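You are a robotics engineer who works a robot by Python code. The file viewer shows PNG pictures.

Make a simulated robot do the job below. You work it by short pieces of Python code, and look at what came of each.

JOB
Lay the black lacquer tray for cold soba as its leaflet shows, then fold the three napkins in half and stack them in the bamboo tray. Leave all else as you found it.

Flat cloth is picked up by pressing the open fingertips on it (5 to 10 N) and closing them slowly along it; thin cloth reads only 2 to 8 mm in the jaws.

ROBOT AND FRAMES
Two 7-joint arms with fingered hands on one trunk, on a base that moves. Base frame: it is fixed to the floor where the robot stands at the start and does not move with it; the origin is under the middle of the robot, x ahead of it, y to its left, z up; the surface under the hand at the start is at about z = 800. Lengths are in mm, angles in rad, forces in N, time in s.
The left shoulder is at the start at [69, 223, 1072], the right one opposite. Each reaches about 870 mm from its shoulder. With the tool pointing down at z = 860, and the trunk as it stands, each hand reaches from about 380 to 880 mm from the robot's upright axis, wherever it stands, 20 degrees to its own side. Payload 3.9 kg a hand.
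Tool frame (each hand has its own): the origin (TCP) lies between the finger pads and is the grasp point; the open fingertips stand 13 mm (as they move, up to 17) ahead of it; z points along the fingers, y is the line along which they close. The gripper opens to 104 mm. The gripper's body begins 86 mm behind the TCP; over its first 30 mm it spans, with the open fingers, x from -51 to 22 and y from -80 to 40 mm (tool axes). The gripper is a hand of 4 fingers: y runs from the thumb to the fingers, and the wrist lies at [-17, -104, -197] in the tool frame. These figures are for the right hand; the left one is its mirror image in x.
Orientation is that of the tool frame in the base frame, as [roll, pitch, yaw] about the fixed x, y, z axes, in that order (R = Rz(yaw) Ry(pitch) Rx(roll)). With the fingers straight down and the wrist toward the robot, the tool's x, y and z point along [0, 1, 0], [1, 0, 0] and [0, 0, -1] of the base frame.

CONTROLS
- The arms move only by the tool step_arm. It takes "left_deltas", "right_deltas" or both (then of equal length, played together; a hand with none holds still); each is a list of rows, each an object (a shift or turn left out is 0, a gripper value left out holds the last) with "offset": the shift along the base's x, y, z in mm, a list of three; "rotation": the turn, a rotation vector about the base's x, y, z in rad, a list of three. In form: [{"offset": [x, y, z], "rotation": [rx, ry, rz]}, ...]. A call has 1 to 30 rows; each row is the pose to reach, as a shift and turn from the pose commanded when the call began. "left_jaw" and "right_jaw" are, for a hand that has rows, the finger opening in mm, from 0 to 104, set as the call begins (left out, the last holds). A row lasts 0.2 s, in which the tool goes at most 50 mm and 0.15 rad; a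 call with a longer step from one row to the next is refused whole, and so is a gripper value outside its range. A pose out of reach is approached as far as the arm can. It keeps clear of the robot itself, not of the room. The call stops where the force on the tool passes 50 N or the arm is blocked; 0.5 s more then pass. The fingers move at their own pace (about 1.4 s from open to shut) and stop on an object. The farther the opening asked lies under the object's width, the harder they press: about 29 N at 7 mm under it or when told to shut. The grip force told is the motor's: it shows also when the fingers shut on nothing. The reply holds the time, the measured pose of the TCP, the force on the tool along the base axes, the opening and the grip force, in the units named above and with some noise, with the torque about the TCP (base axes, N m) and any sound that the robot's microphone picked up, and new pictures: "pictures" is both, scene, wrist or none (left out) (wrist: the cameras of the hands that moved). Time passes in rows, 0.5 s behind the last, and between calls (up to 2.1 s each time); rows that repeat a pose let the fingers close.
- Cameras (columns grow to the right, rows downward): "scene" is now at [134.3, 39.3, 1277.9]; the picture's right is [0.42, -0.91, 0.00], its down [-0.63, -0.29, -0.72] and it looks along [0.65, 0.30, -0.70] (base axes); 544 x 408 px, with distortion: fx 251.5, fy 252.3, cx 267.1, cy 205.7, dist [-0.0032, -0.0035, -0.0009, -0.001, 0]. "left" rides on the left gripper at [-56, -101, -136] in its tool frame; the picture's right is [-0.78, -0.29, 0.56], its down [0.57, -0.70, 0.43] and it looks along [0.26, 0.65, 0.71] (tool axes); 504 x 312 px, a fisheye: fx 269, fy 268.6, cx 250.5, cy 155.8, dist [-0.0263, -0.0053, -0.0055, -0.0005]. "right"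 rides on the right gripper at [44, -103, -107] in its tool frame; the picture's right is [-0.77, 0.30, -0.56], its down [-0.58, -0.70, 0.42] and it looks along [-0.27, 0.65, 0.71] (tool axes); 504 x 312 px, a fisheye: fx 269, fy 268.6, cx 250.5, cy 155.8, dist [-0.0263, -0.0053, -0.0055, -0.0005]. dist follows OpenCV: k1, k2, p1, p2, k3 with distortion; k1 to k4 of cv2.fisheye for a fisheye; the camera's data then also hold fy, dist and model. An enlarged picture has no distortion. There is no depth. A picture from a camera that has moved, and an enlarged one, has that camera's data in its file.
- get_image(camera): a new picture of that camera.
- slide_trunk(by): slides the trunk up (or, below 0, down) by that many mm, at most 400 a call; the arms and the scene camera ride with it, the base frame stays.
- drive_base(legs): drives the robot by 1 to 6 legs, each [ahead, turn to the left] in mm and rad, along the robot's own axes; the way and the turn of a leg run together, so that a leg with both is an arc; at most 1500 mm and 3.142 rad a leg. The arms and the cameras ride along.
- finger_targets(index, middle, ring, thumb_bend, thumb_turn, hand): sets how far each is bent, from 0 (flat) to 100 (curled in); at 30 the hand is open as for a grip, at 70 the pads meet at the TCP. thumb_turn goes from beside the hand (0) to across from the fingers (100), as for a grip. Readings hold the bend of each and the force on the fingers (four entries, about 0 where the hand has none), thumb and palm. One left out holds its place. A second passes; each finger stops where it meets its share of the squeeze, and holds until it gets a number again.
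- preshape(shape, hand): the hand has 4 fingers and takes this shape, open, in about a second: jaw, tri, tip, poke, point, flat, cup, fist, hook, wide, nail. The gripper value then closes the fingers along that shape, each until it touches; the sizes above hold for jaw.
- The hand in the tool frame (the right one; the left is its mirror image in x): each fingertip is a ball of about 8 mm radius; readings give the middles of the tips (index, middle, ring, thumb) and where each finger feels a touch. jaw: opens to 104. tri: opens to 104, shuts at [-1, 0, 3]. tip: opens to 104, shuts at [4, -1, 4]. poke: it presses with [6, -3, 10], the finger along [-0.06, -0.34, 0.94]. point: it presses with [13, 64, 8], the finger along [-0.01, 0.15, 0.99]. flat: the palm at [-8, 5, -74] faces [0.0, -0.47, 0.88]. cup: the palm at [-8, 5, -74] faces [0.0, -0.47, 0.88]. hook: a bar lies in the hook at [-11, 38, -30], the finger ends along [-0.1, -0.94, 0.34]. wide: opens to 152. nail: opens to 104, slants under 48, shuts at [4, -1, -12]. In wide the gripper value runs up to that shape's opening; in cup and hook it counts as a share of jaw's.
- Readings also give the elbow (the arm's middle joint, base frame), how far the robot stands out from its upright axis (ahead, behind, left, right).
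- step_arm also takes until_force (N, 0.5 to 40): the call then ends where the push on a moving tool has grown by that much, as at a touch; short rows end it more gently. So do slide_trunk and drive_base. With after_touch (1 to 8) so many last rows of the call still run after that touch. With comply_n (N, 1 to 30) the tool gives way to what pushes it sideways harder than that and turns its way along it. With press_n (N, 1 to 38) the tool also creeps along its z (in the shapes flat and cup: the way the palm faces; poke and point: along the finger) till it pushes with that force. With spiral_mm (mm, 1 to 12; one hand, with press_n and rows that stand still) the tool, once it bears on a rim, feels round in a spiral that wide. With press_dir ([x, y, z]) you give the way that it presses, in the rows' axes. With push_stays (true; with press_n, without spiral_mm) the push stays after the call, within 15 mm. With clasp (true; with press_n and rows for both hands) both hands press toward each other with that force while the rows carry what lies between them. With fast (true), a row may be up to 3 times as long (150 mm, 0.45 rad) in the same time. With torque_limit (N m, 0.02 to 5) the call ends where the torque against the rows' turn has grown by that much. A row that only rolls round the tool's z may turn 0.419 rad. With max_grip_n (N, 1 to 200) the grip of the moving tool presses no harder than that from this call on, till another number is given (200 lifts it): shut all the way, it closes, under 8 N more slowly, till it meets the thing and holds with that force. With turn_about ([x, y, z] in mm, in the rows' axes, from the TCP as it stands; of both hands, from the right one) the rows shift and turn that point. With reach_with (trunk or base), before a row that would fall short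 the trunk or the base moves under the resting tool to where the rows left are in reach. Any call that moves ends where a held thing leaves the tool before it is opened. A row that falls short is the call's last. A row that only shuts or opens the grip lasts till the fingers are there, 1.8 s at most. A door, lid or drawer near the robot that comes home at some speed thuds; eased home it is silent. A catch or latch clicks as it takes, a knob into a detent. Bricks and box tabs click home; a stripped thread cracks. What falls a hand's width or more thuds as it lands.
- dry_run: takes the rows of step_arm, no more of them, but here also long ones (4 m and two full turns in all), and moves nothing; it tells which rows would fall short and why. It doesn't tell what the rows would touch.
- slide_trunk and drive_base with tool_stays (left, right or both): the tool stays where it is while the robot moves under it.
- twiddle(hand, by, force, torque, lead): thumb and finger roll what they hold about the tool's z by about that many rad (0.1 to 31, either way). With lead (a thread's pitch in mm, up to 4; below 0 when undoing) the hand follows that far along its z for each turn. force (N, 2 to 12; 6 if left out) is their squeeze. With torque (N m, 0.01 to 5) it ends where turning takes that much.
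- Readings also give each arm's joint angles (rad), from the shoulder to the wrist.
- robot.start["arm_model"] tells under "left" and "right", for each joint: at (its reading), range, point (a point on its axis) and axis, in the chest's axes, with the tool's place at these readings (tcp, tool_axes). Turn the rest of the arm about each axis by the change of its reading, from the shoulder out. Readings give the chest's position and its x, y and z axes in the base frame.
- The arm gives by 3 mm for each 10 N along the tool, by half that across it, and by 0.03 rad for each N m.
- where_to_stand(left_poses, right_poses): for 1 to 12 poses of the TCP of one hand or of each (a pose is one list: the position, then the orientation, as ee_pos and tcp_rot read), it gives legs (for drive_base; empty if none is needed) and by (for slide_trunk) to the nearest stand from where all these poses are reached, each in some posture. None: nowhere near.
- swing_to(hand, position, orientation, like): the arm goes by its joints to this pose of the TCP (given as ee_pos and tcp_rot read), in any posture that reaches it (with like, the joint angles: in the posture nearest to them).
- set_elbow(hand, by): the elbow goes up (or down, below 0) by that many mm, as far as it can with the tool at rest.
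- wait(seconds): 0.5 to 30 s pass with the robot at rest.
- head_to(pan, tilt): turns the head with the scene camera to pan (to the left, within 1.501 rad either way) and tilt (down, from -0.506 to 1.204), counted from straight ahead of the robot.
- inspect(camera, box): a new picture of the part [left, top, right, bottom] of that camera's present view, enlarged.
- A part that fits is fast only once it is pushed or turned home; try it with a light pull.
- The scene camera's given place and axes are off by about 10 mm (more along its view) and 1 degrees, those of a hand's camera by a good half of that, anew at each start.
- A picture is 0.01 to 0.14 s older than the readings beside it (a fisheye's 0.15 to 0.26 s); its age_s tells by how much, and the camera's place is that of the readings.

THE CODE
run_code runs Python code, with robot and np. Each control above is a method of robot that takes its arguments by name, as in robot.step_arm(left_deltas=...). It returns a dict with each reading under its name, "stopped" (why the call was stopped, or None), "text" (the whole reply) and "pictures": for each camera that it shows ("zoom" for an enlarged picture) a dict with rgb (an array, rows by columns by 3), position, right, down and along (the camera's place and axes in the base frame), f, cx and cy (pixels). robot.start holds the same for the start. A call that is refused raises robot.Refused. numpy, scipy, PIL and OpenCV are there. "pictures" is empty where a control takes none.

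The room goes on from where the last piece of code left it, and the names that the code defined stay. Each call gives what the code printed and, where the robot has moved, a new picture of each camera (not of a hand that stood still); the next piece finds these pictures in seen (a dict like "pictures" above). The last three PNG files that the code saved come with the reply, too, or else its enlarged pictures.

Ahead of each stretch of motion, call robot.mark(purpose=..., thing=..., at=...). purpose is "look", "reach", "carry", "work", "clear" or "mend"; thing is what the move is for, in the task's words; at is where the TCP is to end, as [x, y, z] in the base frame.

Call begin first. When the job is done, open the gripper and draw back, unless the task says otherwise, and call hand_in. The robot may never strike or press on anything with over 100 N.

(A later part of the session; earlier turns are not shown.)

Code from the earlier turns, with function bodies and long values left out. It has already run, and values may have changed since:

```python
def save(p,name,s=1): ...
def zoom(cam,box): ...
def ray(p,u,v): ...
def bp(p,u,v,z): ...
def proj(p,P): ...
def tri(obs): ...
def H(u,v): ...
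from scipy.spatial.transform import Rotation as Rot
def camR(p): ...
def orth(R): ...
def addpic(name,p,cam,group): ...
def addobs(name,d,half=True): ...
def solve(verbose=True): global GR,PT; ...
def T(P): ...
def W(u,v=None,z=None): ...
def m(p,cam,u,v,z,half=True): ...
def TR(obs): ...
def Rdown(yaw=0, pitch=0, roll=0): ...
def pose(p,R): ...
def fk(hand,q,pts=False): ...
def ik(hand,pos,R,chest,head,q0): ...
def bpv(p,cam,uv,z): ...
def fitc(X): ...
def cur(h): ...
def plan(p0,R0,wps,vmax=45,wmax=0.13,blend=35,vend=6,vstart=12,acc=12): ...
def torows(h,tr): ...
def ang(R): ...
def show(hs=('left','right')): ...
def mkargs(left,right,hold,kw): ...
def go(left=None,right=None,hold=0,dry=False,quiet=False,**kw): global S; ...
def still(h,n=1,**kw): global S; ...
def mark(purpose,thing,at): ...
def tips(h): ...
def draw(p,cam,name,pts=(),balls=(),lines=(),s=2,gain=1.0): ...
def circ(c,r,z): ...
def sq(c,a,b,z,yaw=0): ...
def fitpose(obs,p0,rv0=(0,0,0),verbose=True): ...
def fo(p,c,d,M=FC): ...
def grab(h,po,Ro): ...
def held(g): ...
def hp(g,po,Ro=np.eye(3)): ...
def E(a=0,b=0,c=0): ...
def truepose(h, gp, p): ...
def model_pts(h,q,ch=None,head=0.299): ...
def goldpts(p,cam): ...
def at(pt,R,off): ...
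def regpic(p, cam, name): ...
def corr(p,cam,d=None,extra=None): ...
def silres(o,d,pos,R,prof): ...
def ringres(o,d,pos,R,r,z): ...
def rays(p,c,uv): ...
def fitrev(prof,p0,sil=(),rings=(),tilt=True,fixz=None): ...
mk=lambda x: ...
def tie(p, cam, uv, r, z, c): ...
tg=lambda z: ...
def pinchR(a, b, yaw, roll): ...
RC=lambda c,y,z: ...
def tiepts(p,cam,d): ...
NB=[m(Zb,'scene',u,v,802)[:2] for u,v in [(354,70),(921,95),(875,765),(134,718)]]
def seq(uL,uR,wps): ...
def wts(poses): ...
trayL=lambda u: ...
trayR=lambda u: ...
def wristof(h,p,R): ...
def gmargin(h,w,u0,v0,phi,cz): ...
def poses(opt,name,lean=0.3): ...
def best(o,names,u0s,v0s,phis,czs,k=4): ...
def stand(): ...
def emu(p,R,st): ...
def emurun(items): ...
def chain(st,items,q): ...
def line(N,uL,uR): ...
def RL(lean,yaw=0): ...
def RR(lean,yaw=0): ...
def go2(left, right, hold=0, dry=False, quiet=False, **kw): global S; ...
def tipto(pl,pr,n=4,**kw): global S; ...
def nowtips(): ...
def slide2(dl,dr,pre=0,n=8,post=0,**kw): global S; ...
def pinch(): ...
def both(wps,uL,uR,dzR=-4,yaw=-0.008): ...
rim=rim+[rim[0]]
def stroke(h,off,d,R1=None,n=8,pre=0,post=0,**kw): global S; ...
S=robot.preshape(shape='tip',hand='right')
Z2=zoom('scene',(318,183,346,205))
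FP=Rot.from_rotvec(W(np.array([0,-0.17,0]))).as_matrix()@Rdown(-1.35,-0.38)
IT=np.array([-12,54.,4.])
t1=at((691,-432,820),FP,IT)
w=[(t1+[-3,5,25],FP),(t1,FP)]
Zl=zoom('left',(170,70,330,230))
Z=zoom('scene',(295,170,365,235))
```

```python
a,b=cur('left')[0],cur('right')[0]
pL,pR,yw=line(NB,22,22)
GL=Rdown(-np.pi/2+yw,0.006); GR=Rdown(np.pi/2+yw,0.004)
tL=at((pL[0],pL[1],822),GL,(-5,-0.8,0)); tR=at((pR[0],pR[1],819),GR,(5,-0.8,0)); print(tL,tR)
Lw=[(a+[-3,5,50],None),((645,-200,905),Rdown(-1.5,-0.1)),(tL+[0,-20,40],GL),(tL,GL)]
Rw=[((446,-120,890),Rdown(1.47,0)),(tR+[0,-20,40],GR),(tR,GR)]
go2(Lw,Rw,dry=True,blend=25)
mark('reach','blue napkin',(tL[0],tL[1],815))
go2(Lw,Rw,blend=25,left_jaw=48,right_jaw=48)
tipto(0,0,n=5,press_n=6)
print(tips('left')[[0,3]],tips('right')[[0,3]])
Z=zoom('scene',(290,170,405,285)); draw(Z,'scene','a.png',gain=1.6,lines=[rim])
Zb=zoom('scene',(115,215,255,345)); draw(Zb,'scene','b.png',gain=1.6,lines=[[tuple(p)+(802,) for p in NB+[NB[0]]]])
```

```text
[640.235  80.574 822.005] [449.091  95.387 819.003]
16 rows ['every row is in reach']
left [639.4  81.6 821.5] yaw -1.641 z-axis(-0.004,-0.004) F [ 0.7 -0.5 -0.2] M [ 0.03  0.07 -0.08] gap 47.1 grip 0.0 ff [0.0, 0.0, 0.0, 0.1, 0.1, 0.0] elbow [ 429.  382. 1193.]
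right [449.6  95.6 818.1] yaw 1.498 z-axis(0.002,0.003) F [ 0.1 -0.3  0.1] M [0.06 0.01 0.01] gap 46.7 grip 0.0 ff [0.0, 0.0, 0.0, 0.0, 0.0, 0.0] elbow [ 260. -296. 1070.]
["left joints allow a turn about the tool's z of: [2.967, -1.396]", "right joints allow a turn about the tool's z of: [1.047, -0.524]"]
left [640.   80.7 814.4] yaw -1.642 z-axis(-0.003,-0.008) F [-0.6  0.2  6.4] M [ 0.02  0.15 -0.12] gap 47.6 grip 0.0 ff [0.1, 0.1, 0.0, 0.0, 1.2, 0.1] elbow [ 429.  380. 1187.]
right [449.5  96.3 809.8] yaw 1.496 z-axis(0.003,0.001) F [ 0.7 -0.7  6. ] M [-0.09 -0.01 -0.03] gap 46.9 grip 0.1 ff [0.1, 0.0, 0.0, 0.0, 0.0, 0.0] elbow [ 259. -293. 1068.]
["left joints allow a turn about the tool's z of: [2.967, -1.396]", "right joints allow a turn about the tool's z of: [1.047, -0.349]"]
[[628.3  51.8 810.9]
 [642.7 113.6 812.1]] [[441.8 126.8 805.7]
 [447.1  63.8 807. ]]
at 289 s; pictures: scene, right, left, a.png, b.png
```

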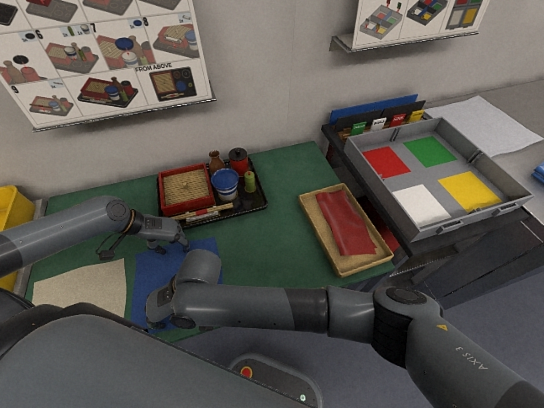

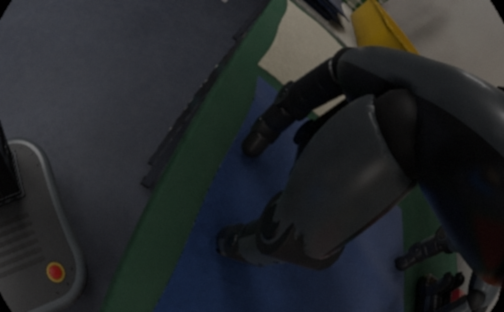

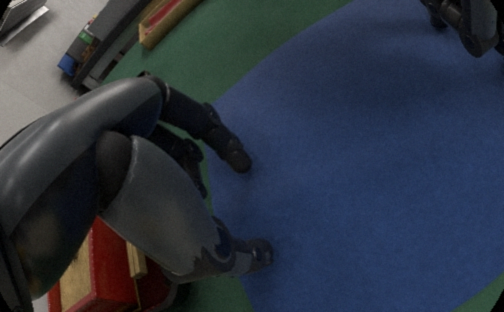

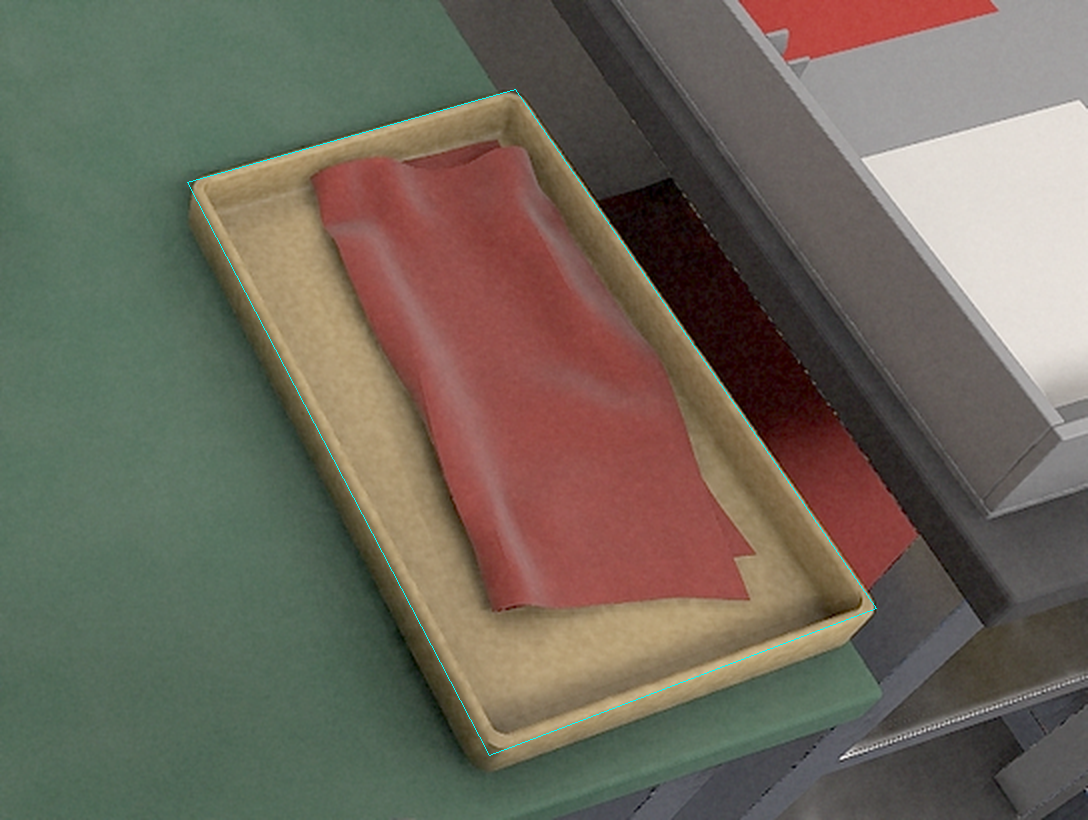

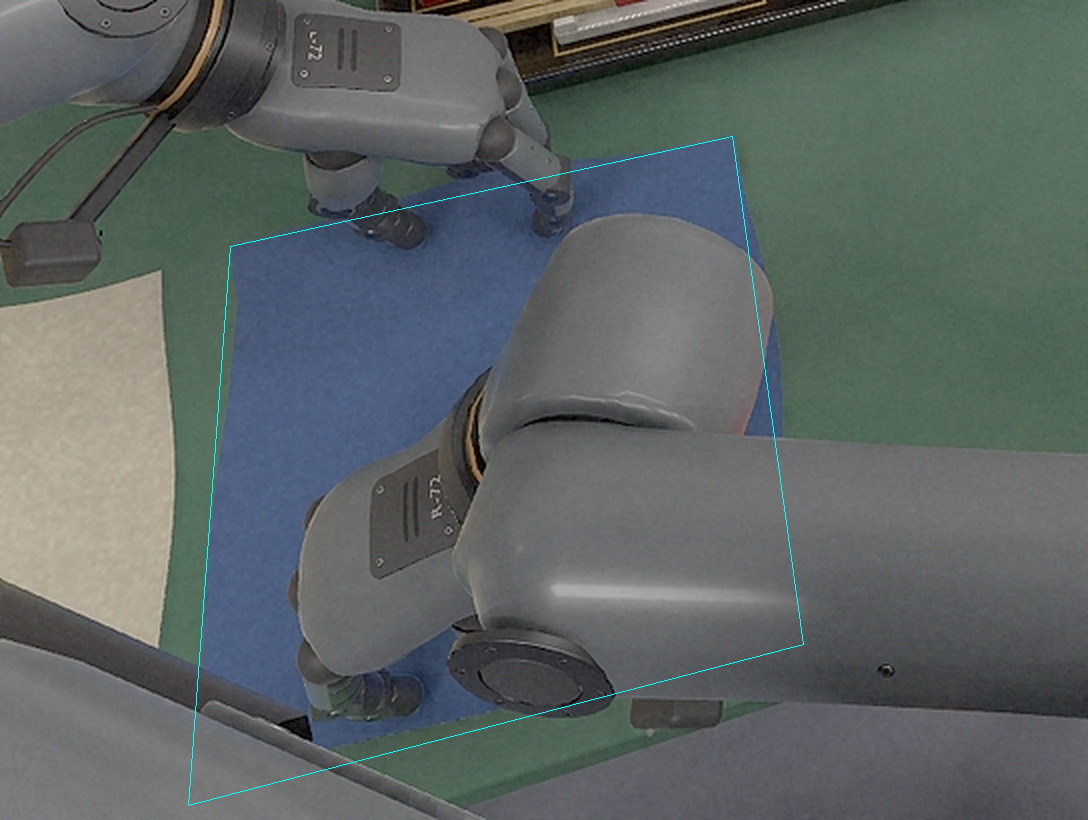

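```python
mark('work','blue napkin',(tL[0],tL[1],815))
tipto(-0.002,-0.003,n=14,press_n=6,left_jaw=0,right_jaw=0)
print(tips('left')[[0,3]],tips('right')[[0,3]])
lb=[[tuple(p)+(802,) for p in NB+[NB[0]]]]
Zb=zoom('scene',(115,215,255,345)); draw(Zb,'scene','a.png',gain=1.6,lines=lb); nowtips()
r=robot.get_image(camera='left')['pictures']['left']; draw(r,'left','b.png',gain=1.8,pts=lb[0])
r2=robot.get_image(camera='right')['pictures']['right']; draw(r2,'right','c.png',gain=1.8,pts=lb[0])
```

```text
left [640.1  81.9 815.2] yaw -1.640 z-axis(0.000,0.002) F [-0.7  3.6  8.3] M [ 0.31  0.03 -0.03] gap 25.5 grip 0.1 ff [0.0, 0.1, 0.0, 0.1, 8.1, 0.0] elbow [ 430.  379. 1189.]
right [449.1  95.1 803.3] yaw 1.496 z-axis(0.005,-0.002) F [ 0.5 -3.3  5.4] M [ 0.04 -0.02 -0.01] gap 14.0 grip 29.0 ff [0.0, 0.0, 0.0, 0.0, 0.1, 0.0] elbow [ 258. -291. 1067.]
["left joints allow a turn about the tool's z of: [2.967, -1.396]", "right joints allow a turn about the tool's z of: [1.047, -0.349]"]
[[628.7  53.9 811.8]
 [641.6  95.7 811.5]] [[442.3  83.5 808.2]
 [454.   99.2 808.3]]
left  [[629.0, 54.0, 809.0], [651.0, 83.0, 859.0], [670.0, 86.0, 867.0], [641.0, 95.0, 809.0]]
right [[443.0, 84.0, 807.0], [461.0, 93.0, 860.0], [479.0, 88.0, 867.0], [454.0, 100.0, 807.0]]
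at 292 s; pictures: scene, right, left, a.png, b.png, c.png
```

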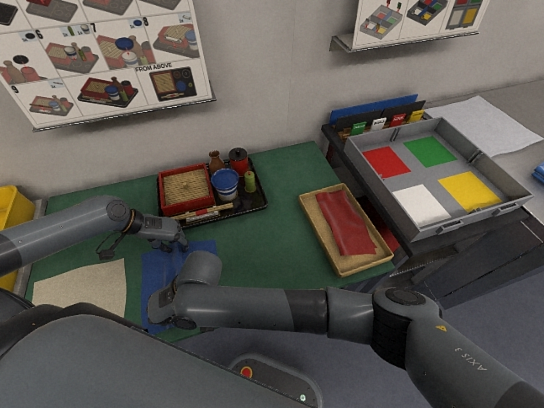

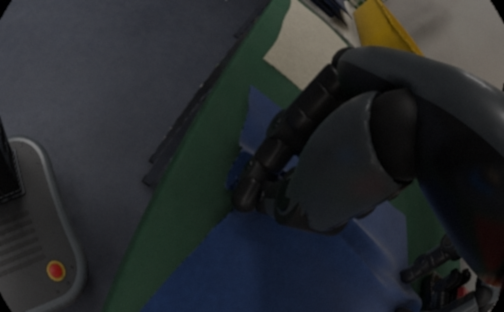

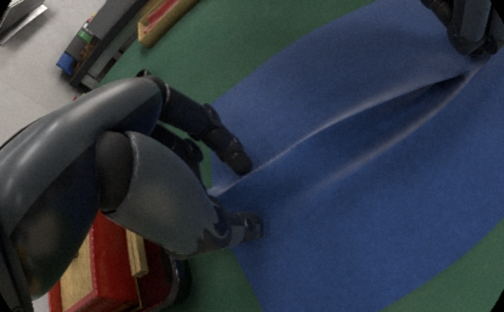

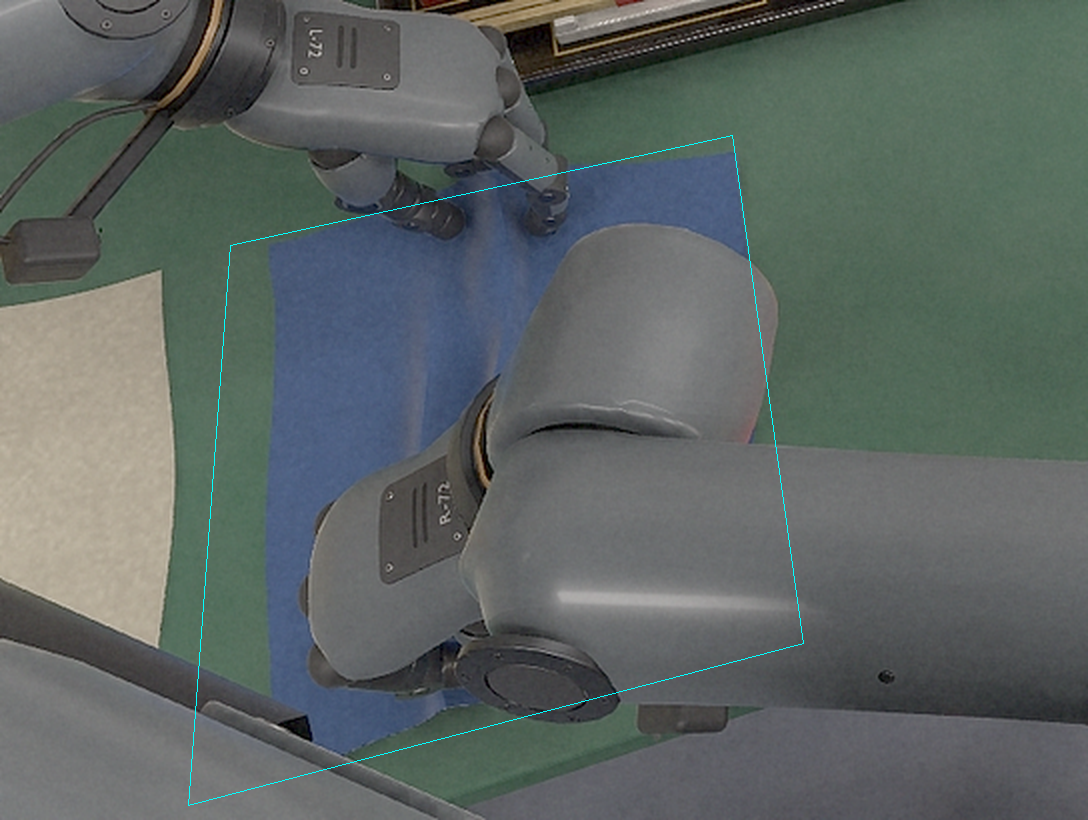

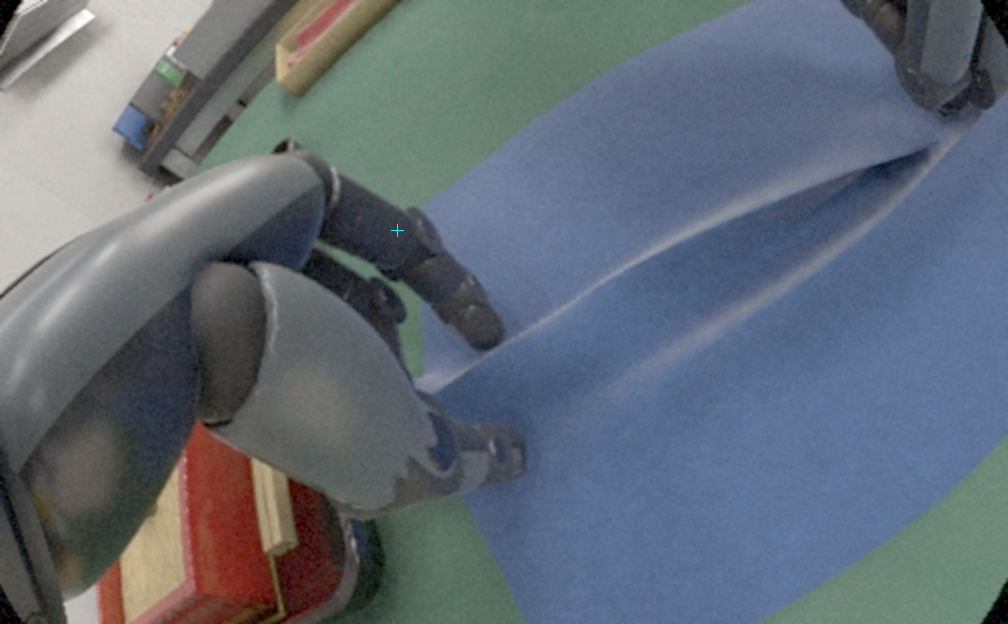

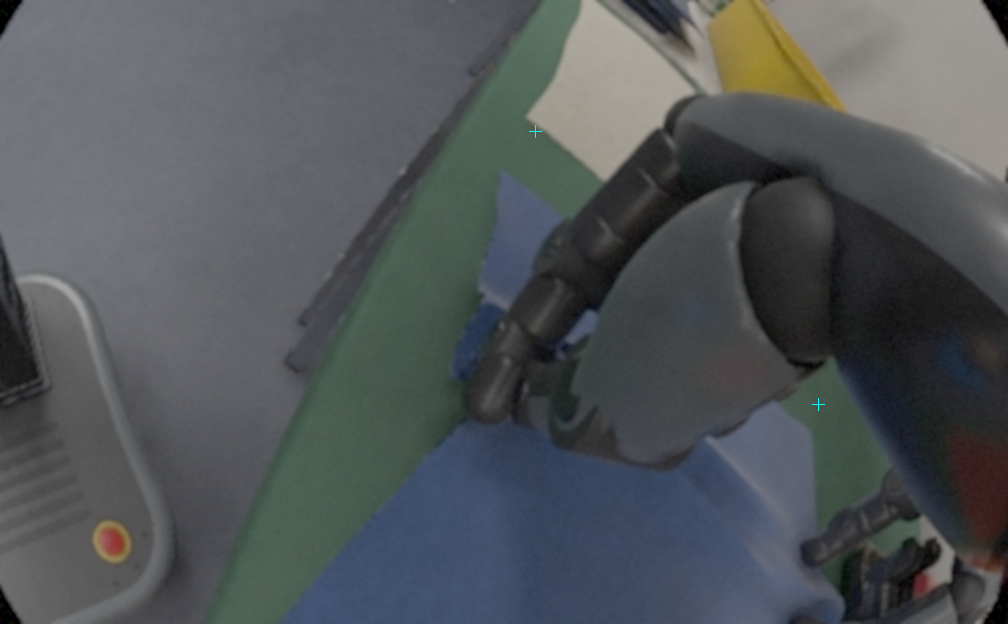

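```python
print(S['left_fingertips'],S['right_fingertips'],S['left_bend'],S['right_bend'])
Zq=zoom('right',(200,120,340,260)); draw(Zq,'right','a.png',gain=2.2)
Zl=zoom('left',(400,0,504,100)); draw(Zl,'left','b.png',gain=2.2)
Zq2=zoom('right',(60,200,260,312)); draw(Zq2,'right','c.png',gain=2.2,pts=lb[0])
print('near-left',m(r2,'right',502,170,803),'far-left',m(Zb,'scene',269,245,802),'far-right',m(Zb,'scene',735,153,802))
```

```text
[[-9.4, 28.7, 3.4], [10.9, -3.2, -46.2], [30.4, -7.3, -53.2], [0.6, -13.9, 3.7]] [[5.9, -12.1, -4.9], [-11.2, -2.1, -57.8], [-29.6, -4.9, -65.2], [-4.6, 4.4, -5.0]] [54.0, 93.0, 95.0, 67.0, 100.0] [77.0, 100.0, 100.0, 76.0, 100.0]
near-left [422.  173.5 803. ] far-left [658.9 179.1 802. ] far-right [640.9 -35.1 802. ]
at 292 s; pictures: a.png, b.png, c.png
```

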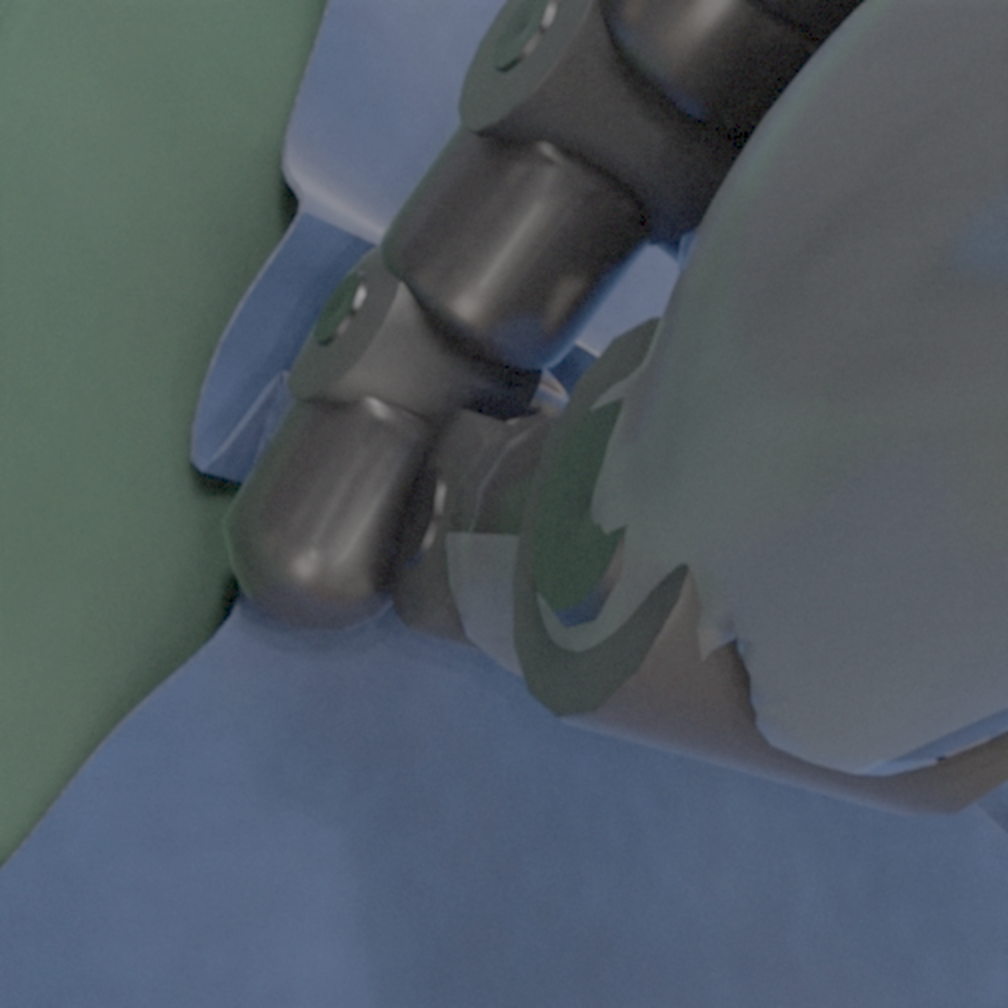

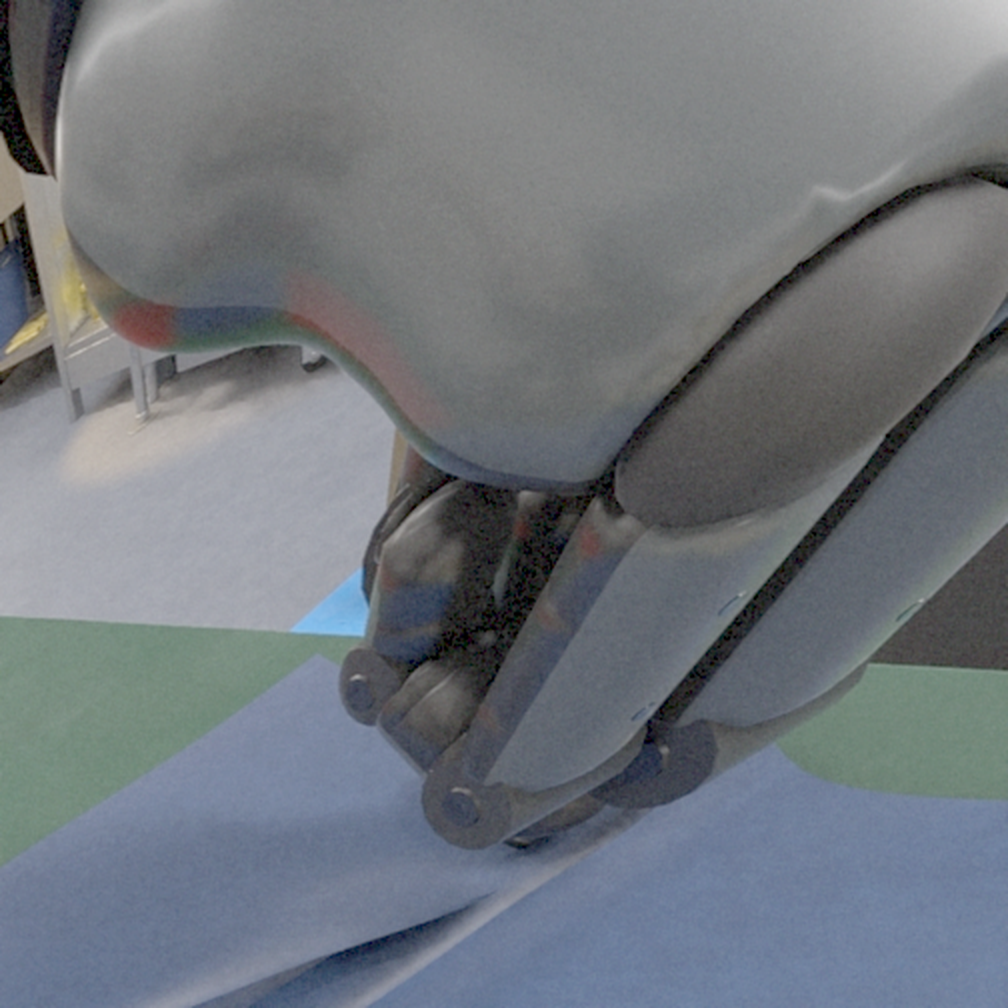

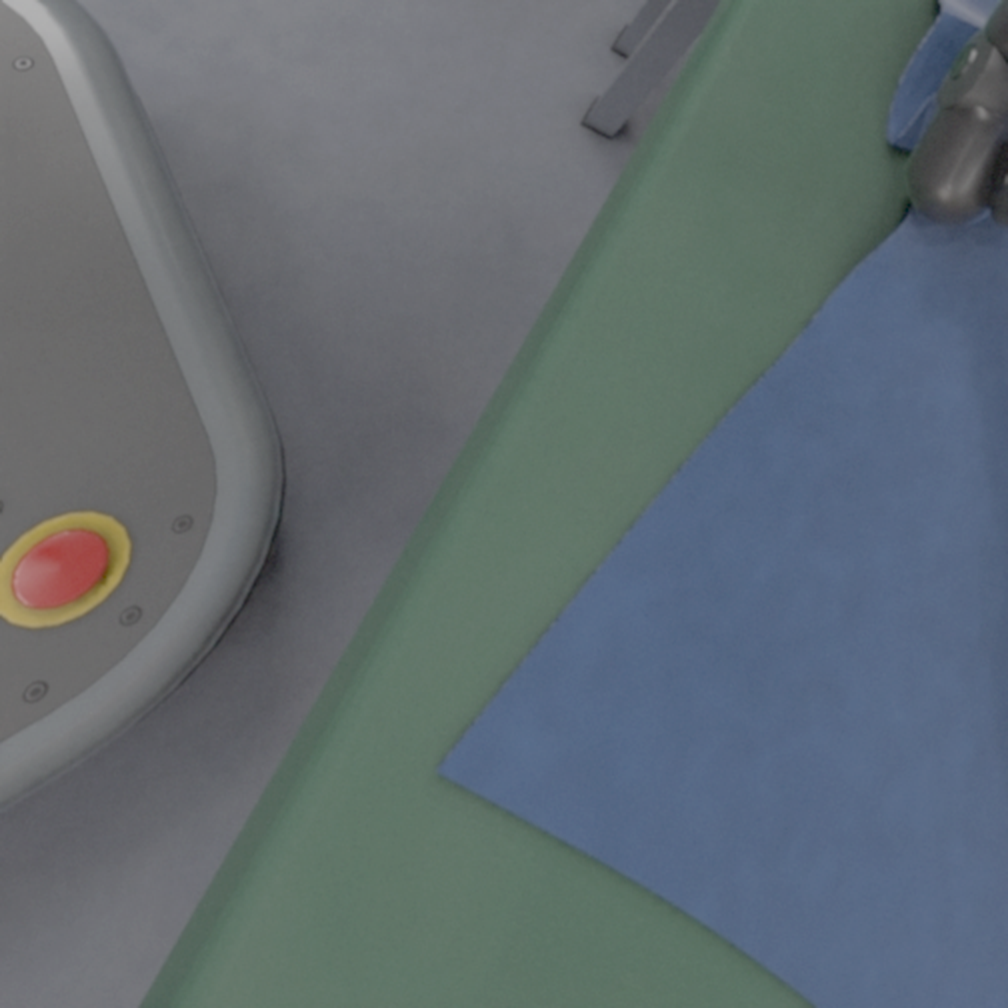

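```python
b=cur('right')[0]
mark('mend','blue napkin',(b[0]+4,b[1],835))
go(right=[((b[0]+4,b[1],835),None)],hold=3,right_jaw=44,vstart=15)
Zq=zoom('right',(190,110,350,270)); draw(Zq,'right','a.png',gain=2.2)
Zl=zoom('left',(300,0,504,180)); draw(Zl,'left','b.png',gain=2.2)
Zb=zoom('scene',(115,215,255,345)); draw(Zb,'scene','c.png',gain=1.6,lines=lb)
```

```text
right [454.   95.4 833.7] yaw 1.496 z-axis(0.002,-0.002) F [-0.2 -0.   0. ] M [ 0.03 -0.02 -0.02] gap 43.2 grip 0.0 ff [0.1, 0.0, 0.1, 0.0, 0.0, 0.1] elbow [ 275. -302. 1087.]
["right joints allow a turn about the tool's z of: [0.873, -0.524]"]
at 294 s; pictures: scene, right, left, a.png, b.png, c.png
```

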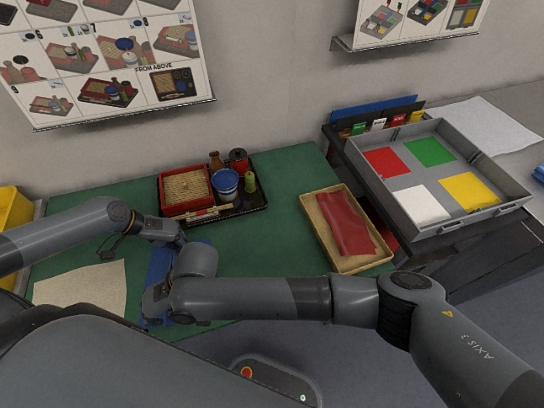

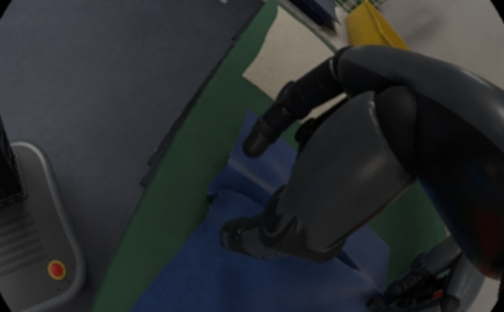

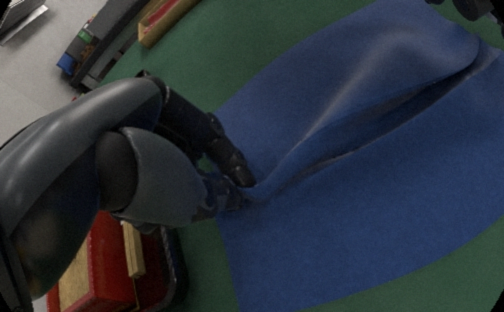

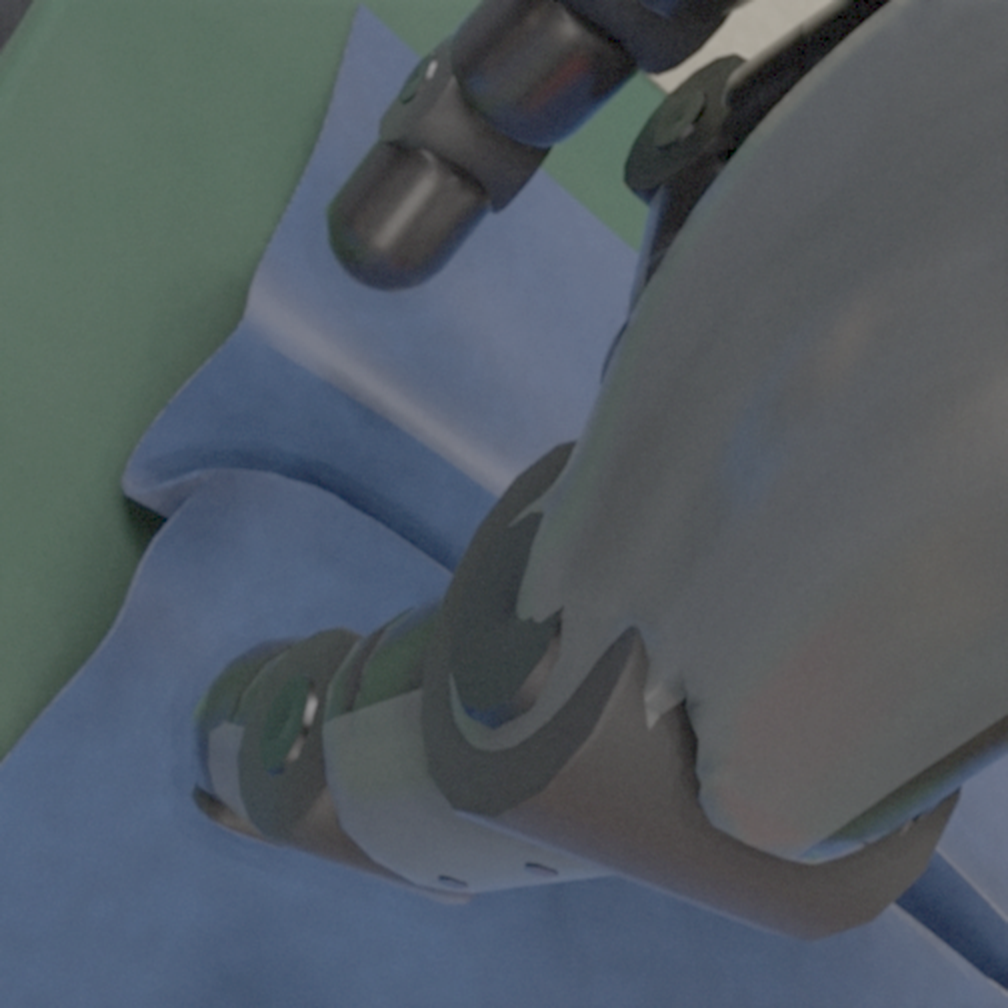

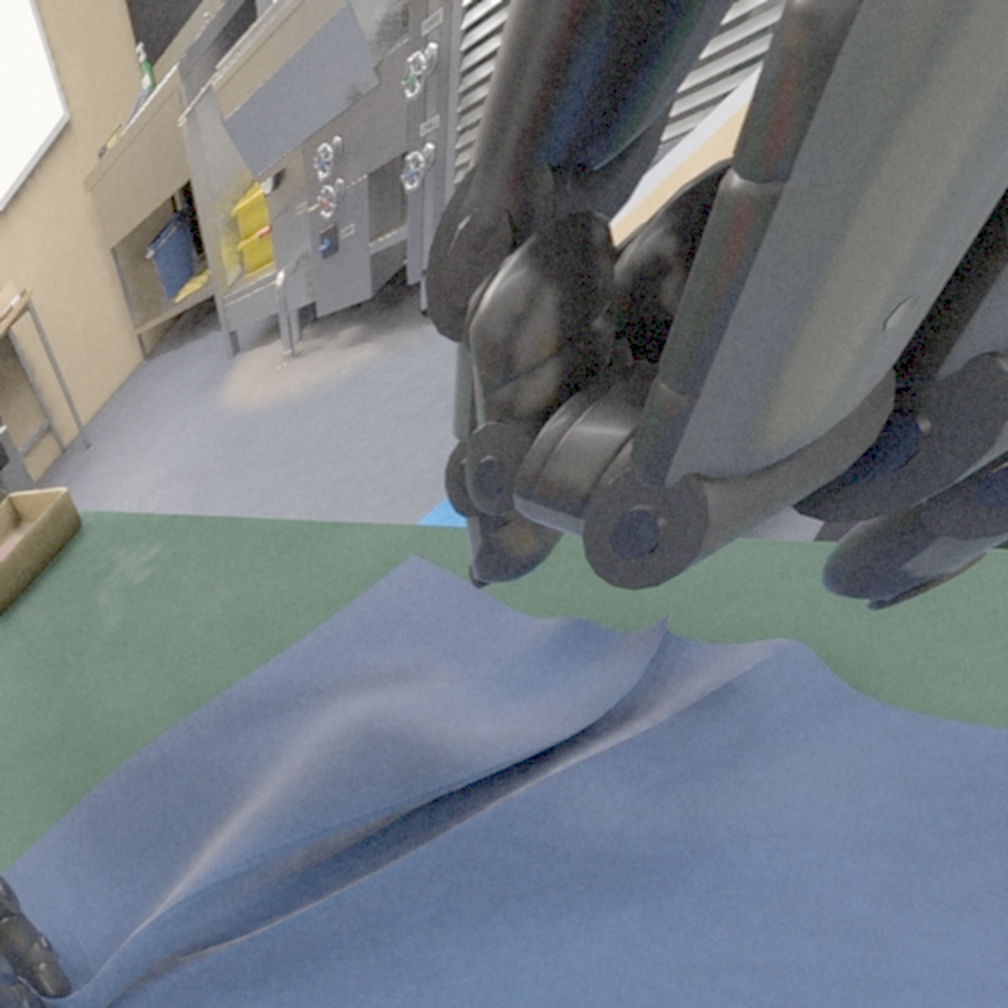

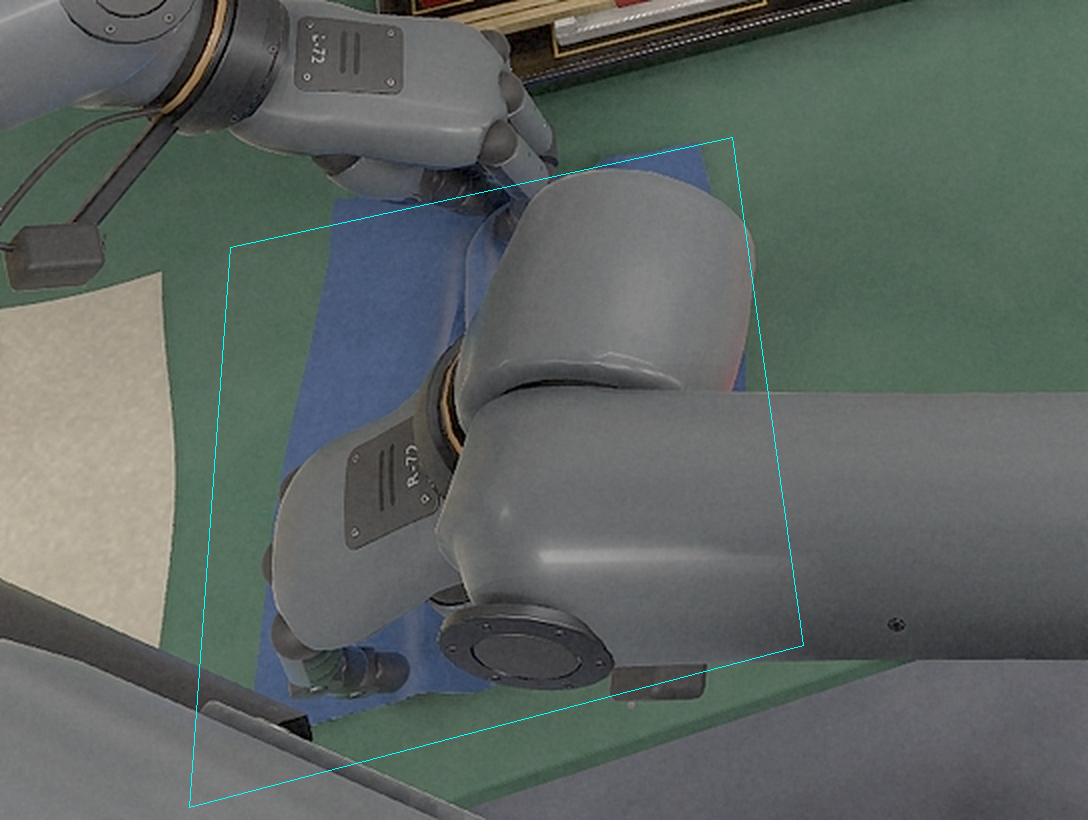

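```python
show(); print(S['left_fingertips'],S['left_bend']); nowtips()
print('far-left',m(Zb,'scene',334,201,802),'far-right',m(Zb,'scene',700,147,802),'near-left',m(Zq,'right',360,5,802),'near-right',m(Zl,'left',412,556,802))
Zl2=zoom('left',(190,130,310,250)); draw(Zl2,'left','b.png',gain=2.2)
Zq2=zoom('right',(330,220,450,312)); draw(Zq2,'right','c.png',gain=2.2)
```

```text
left [640.1  80.4 812.9] yaw -1.642 z-axis(-0.002,-0.005) F [ 0.1 -1.3  0.9] M [ 0.02  0.06 -0.06] gap 9.4 grip 29.2 ff [0.0, 0.0, 0.0, 0.0, 0.1, 0.1] elbow [ 430.  378. 1187.]
right [454.   95.4 833.7] yaw 1.496 z-axis(0.002,-0.002) F [-0.2 -0.   0. ] M [ 0.03 -0.02 -0.02] gap 43.2 grip 0.0 ff [0.1, 0.0, 0.1, 0.0, 0.0, 0.1] elbow [ 275. -302. 1087.]
["right joints allow a turn about the tool's z of: [0.873, -0.524]"]
[[-7.5, 14.1, 1.7], [11.3, 1.6, -49.8], [29.6, -6.7, -60.7], [2.7, 8.6, -1.0]] [67.0, 95.0, 100.0, 70.0, 100.0]
left  [[631.0, 70.0, 811.0], [650.0, 77.0, 863.0], [670.0, 84.0, 877.0], [645.0, 73.0, 813.0]]
right [[447.0, 124.0, 830.0], [464.0, 92.0, 880.0], [483.0, 86.0, 888.0], [452.0, 64.0, 831.0]]
far-left [673.9 149.5 802. ] far-right [650.2 -19.6 802. ] near-left [441.5 184.6 802. ] near-right [420.9   5.1 802. ]
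at 294 s; pictures: scene, b.png, c.png
```

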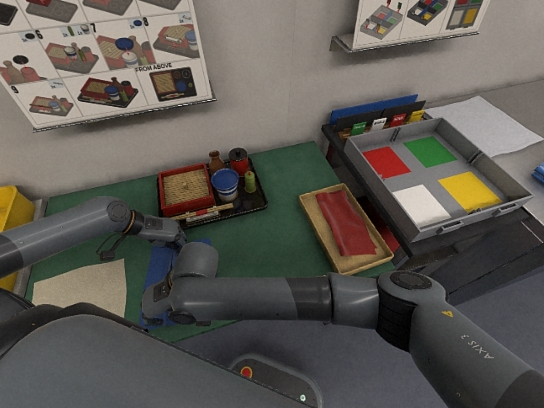

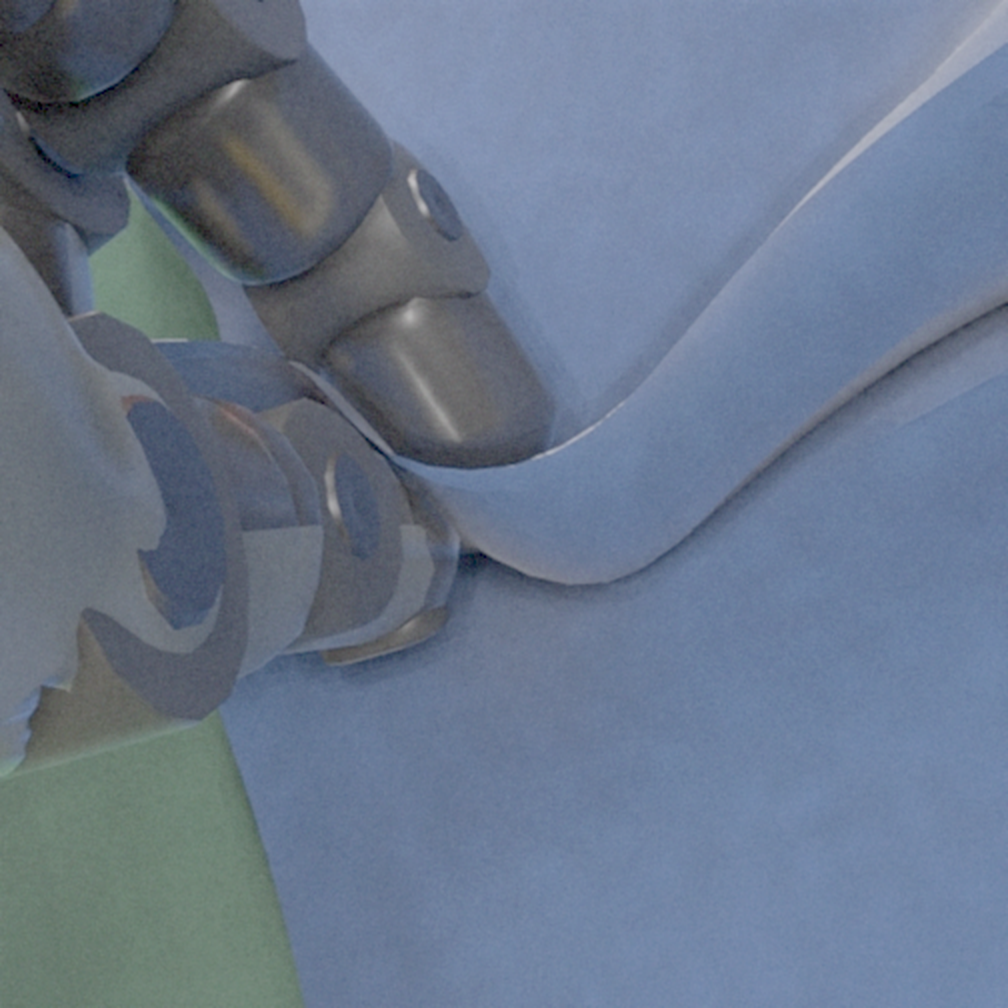

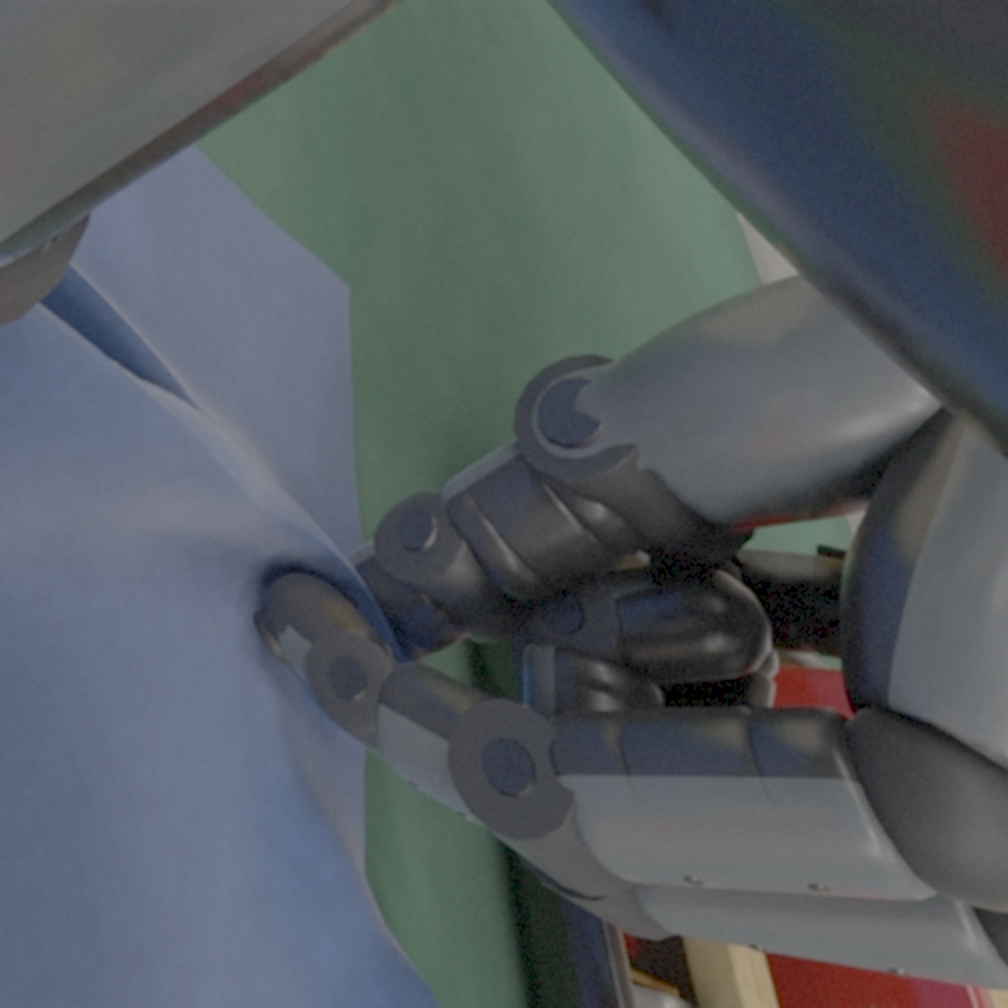

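```python
print('B apex',TR([(Zq,'right',247,315),(Zl,'left',795,641)]))
for uv in [(215,470),(190,485),(165,520),(128,485)]: print('A?',uv,TR([(Zq,'right',*uv),(Zl,'left',667,617)]))
print('bump',TR([(Zq,'right',115,630),(Zl,'left',580,618)]))
print('valley at 802',m(Zq,'right',126,490,803),m(Zq,'right',160,420,803),m(Zq,'right',300,450,805))
Zl3=zoom('left',(440,10,504,74)); draw(Zl3,'left','b.png',gain=2.2)
Zq3=zoom('right',(195,150,275,230)); draw(Zq3,'right','c.png',gain=2.4)
```

```text
B apex (array([440.3, 120.4, 807.1]), [1.0, 1.0])
A? (215, 470) (array([442.1,  97.9, 809.8]), [1.6, 1.6])
A? (190, 485) (array([440.4,  96.4, 807.8]), [2.2, 2.2])
A? (165, 520) (array([439.1,  93.8, 805.4]), [3.8, 3.8])
A? (128, 485) (array([435.3,  94.3, 803.6]), [1.6, 1.6])
bump (array([439.8,  78.1, 804.3]), [1.5, 1.5])
valley at 802 [436.3  92.6 803. ] [436.9 102.8 803. ] [454.  107.9 805. ]
at 294 s; pictures: b.png, c.png
```

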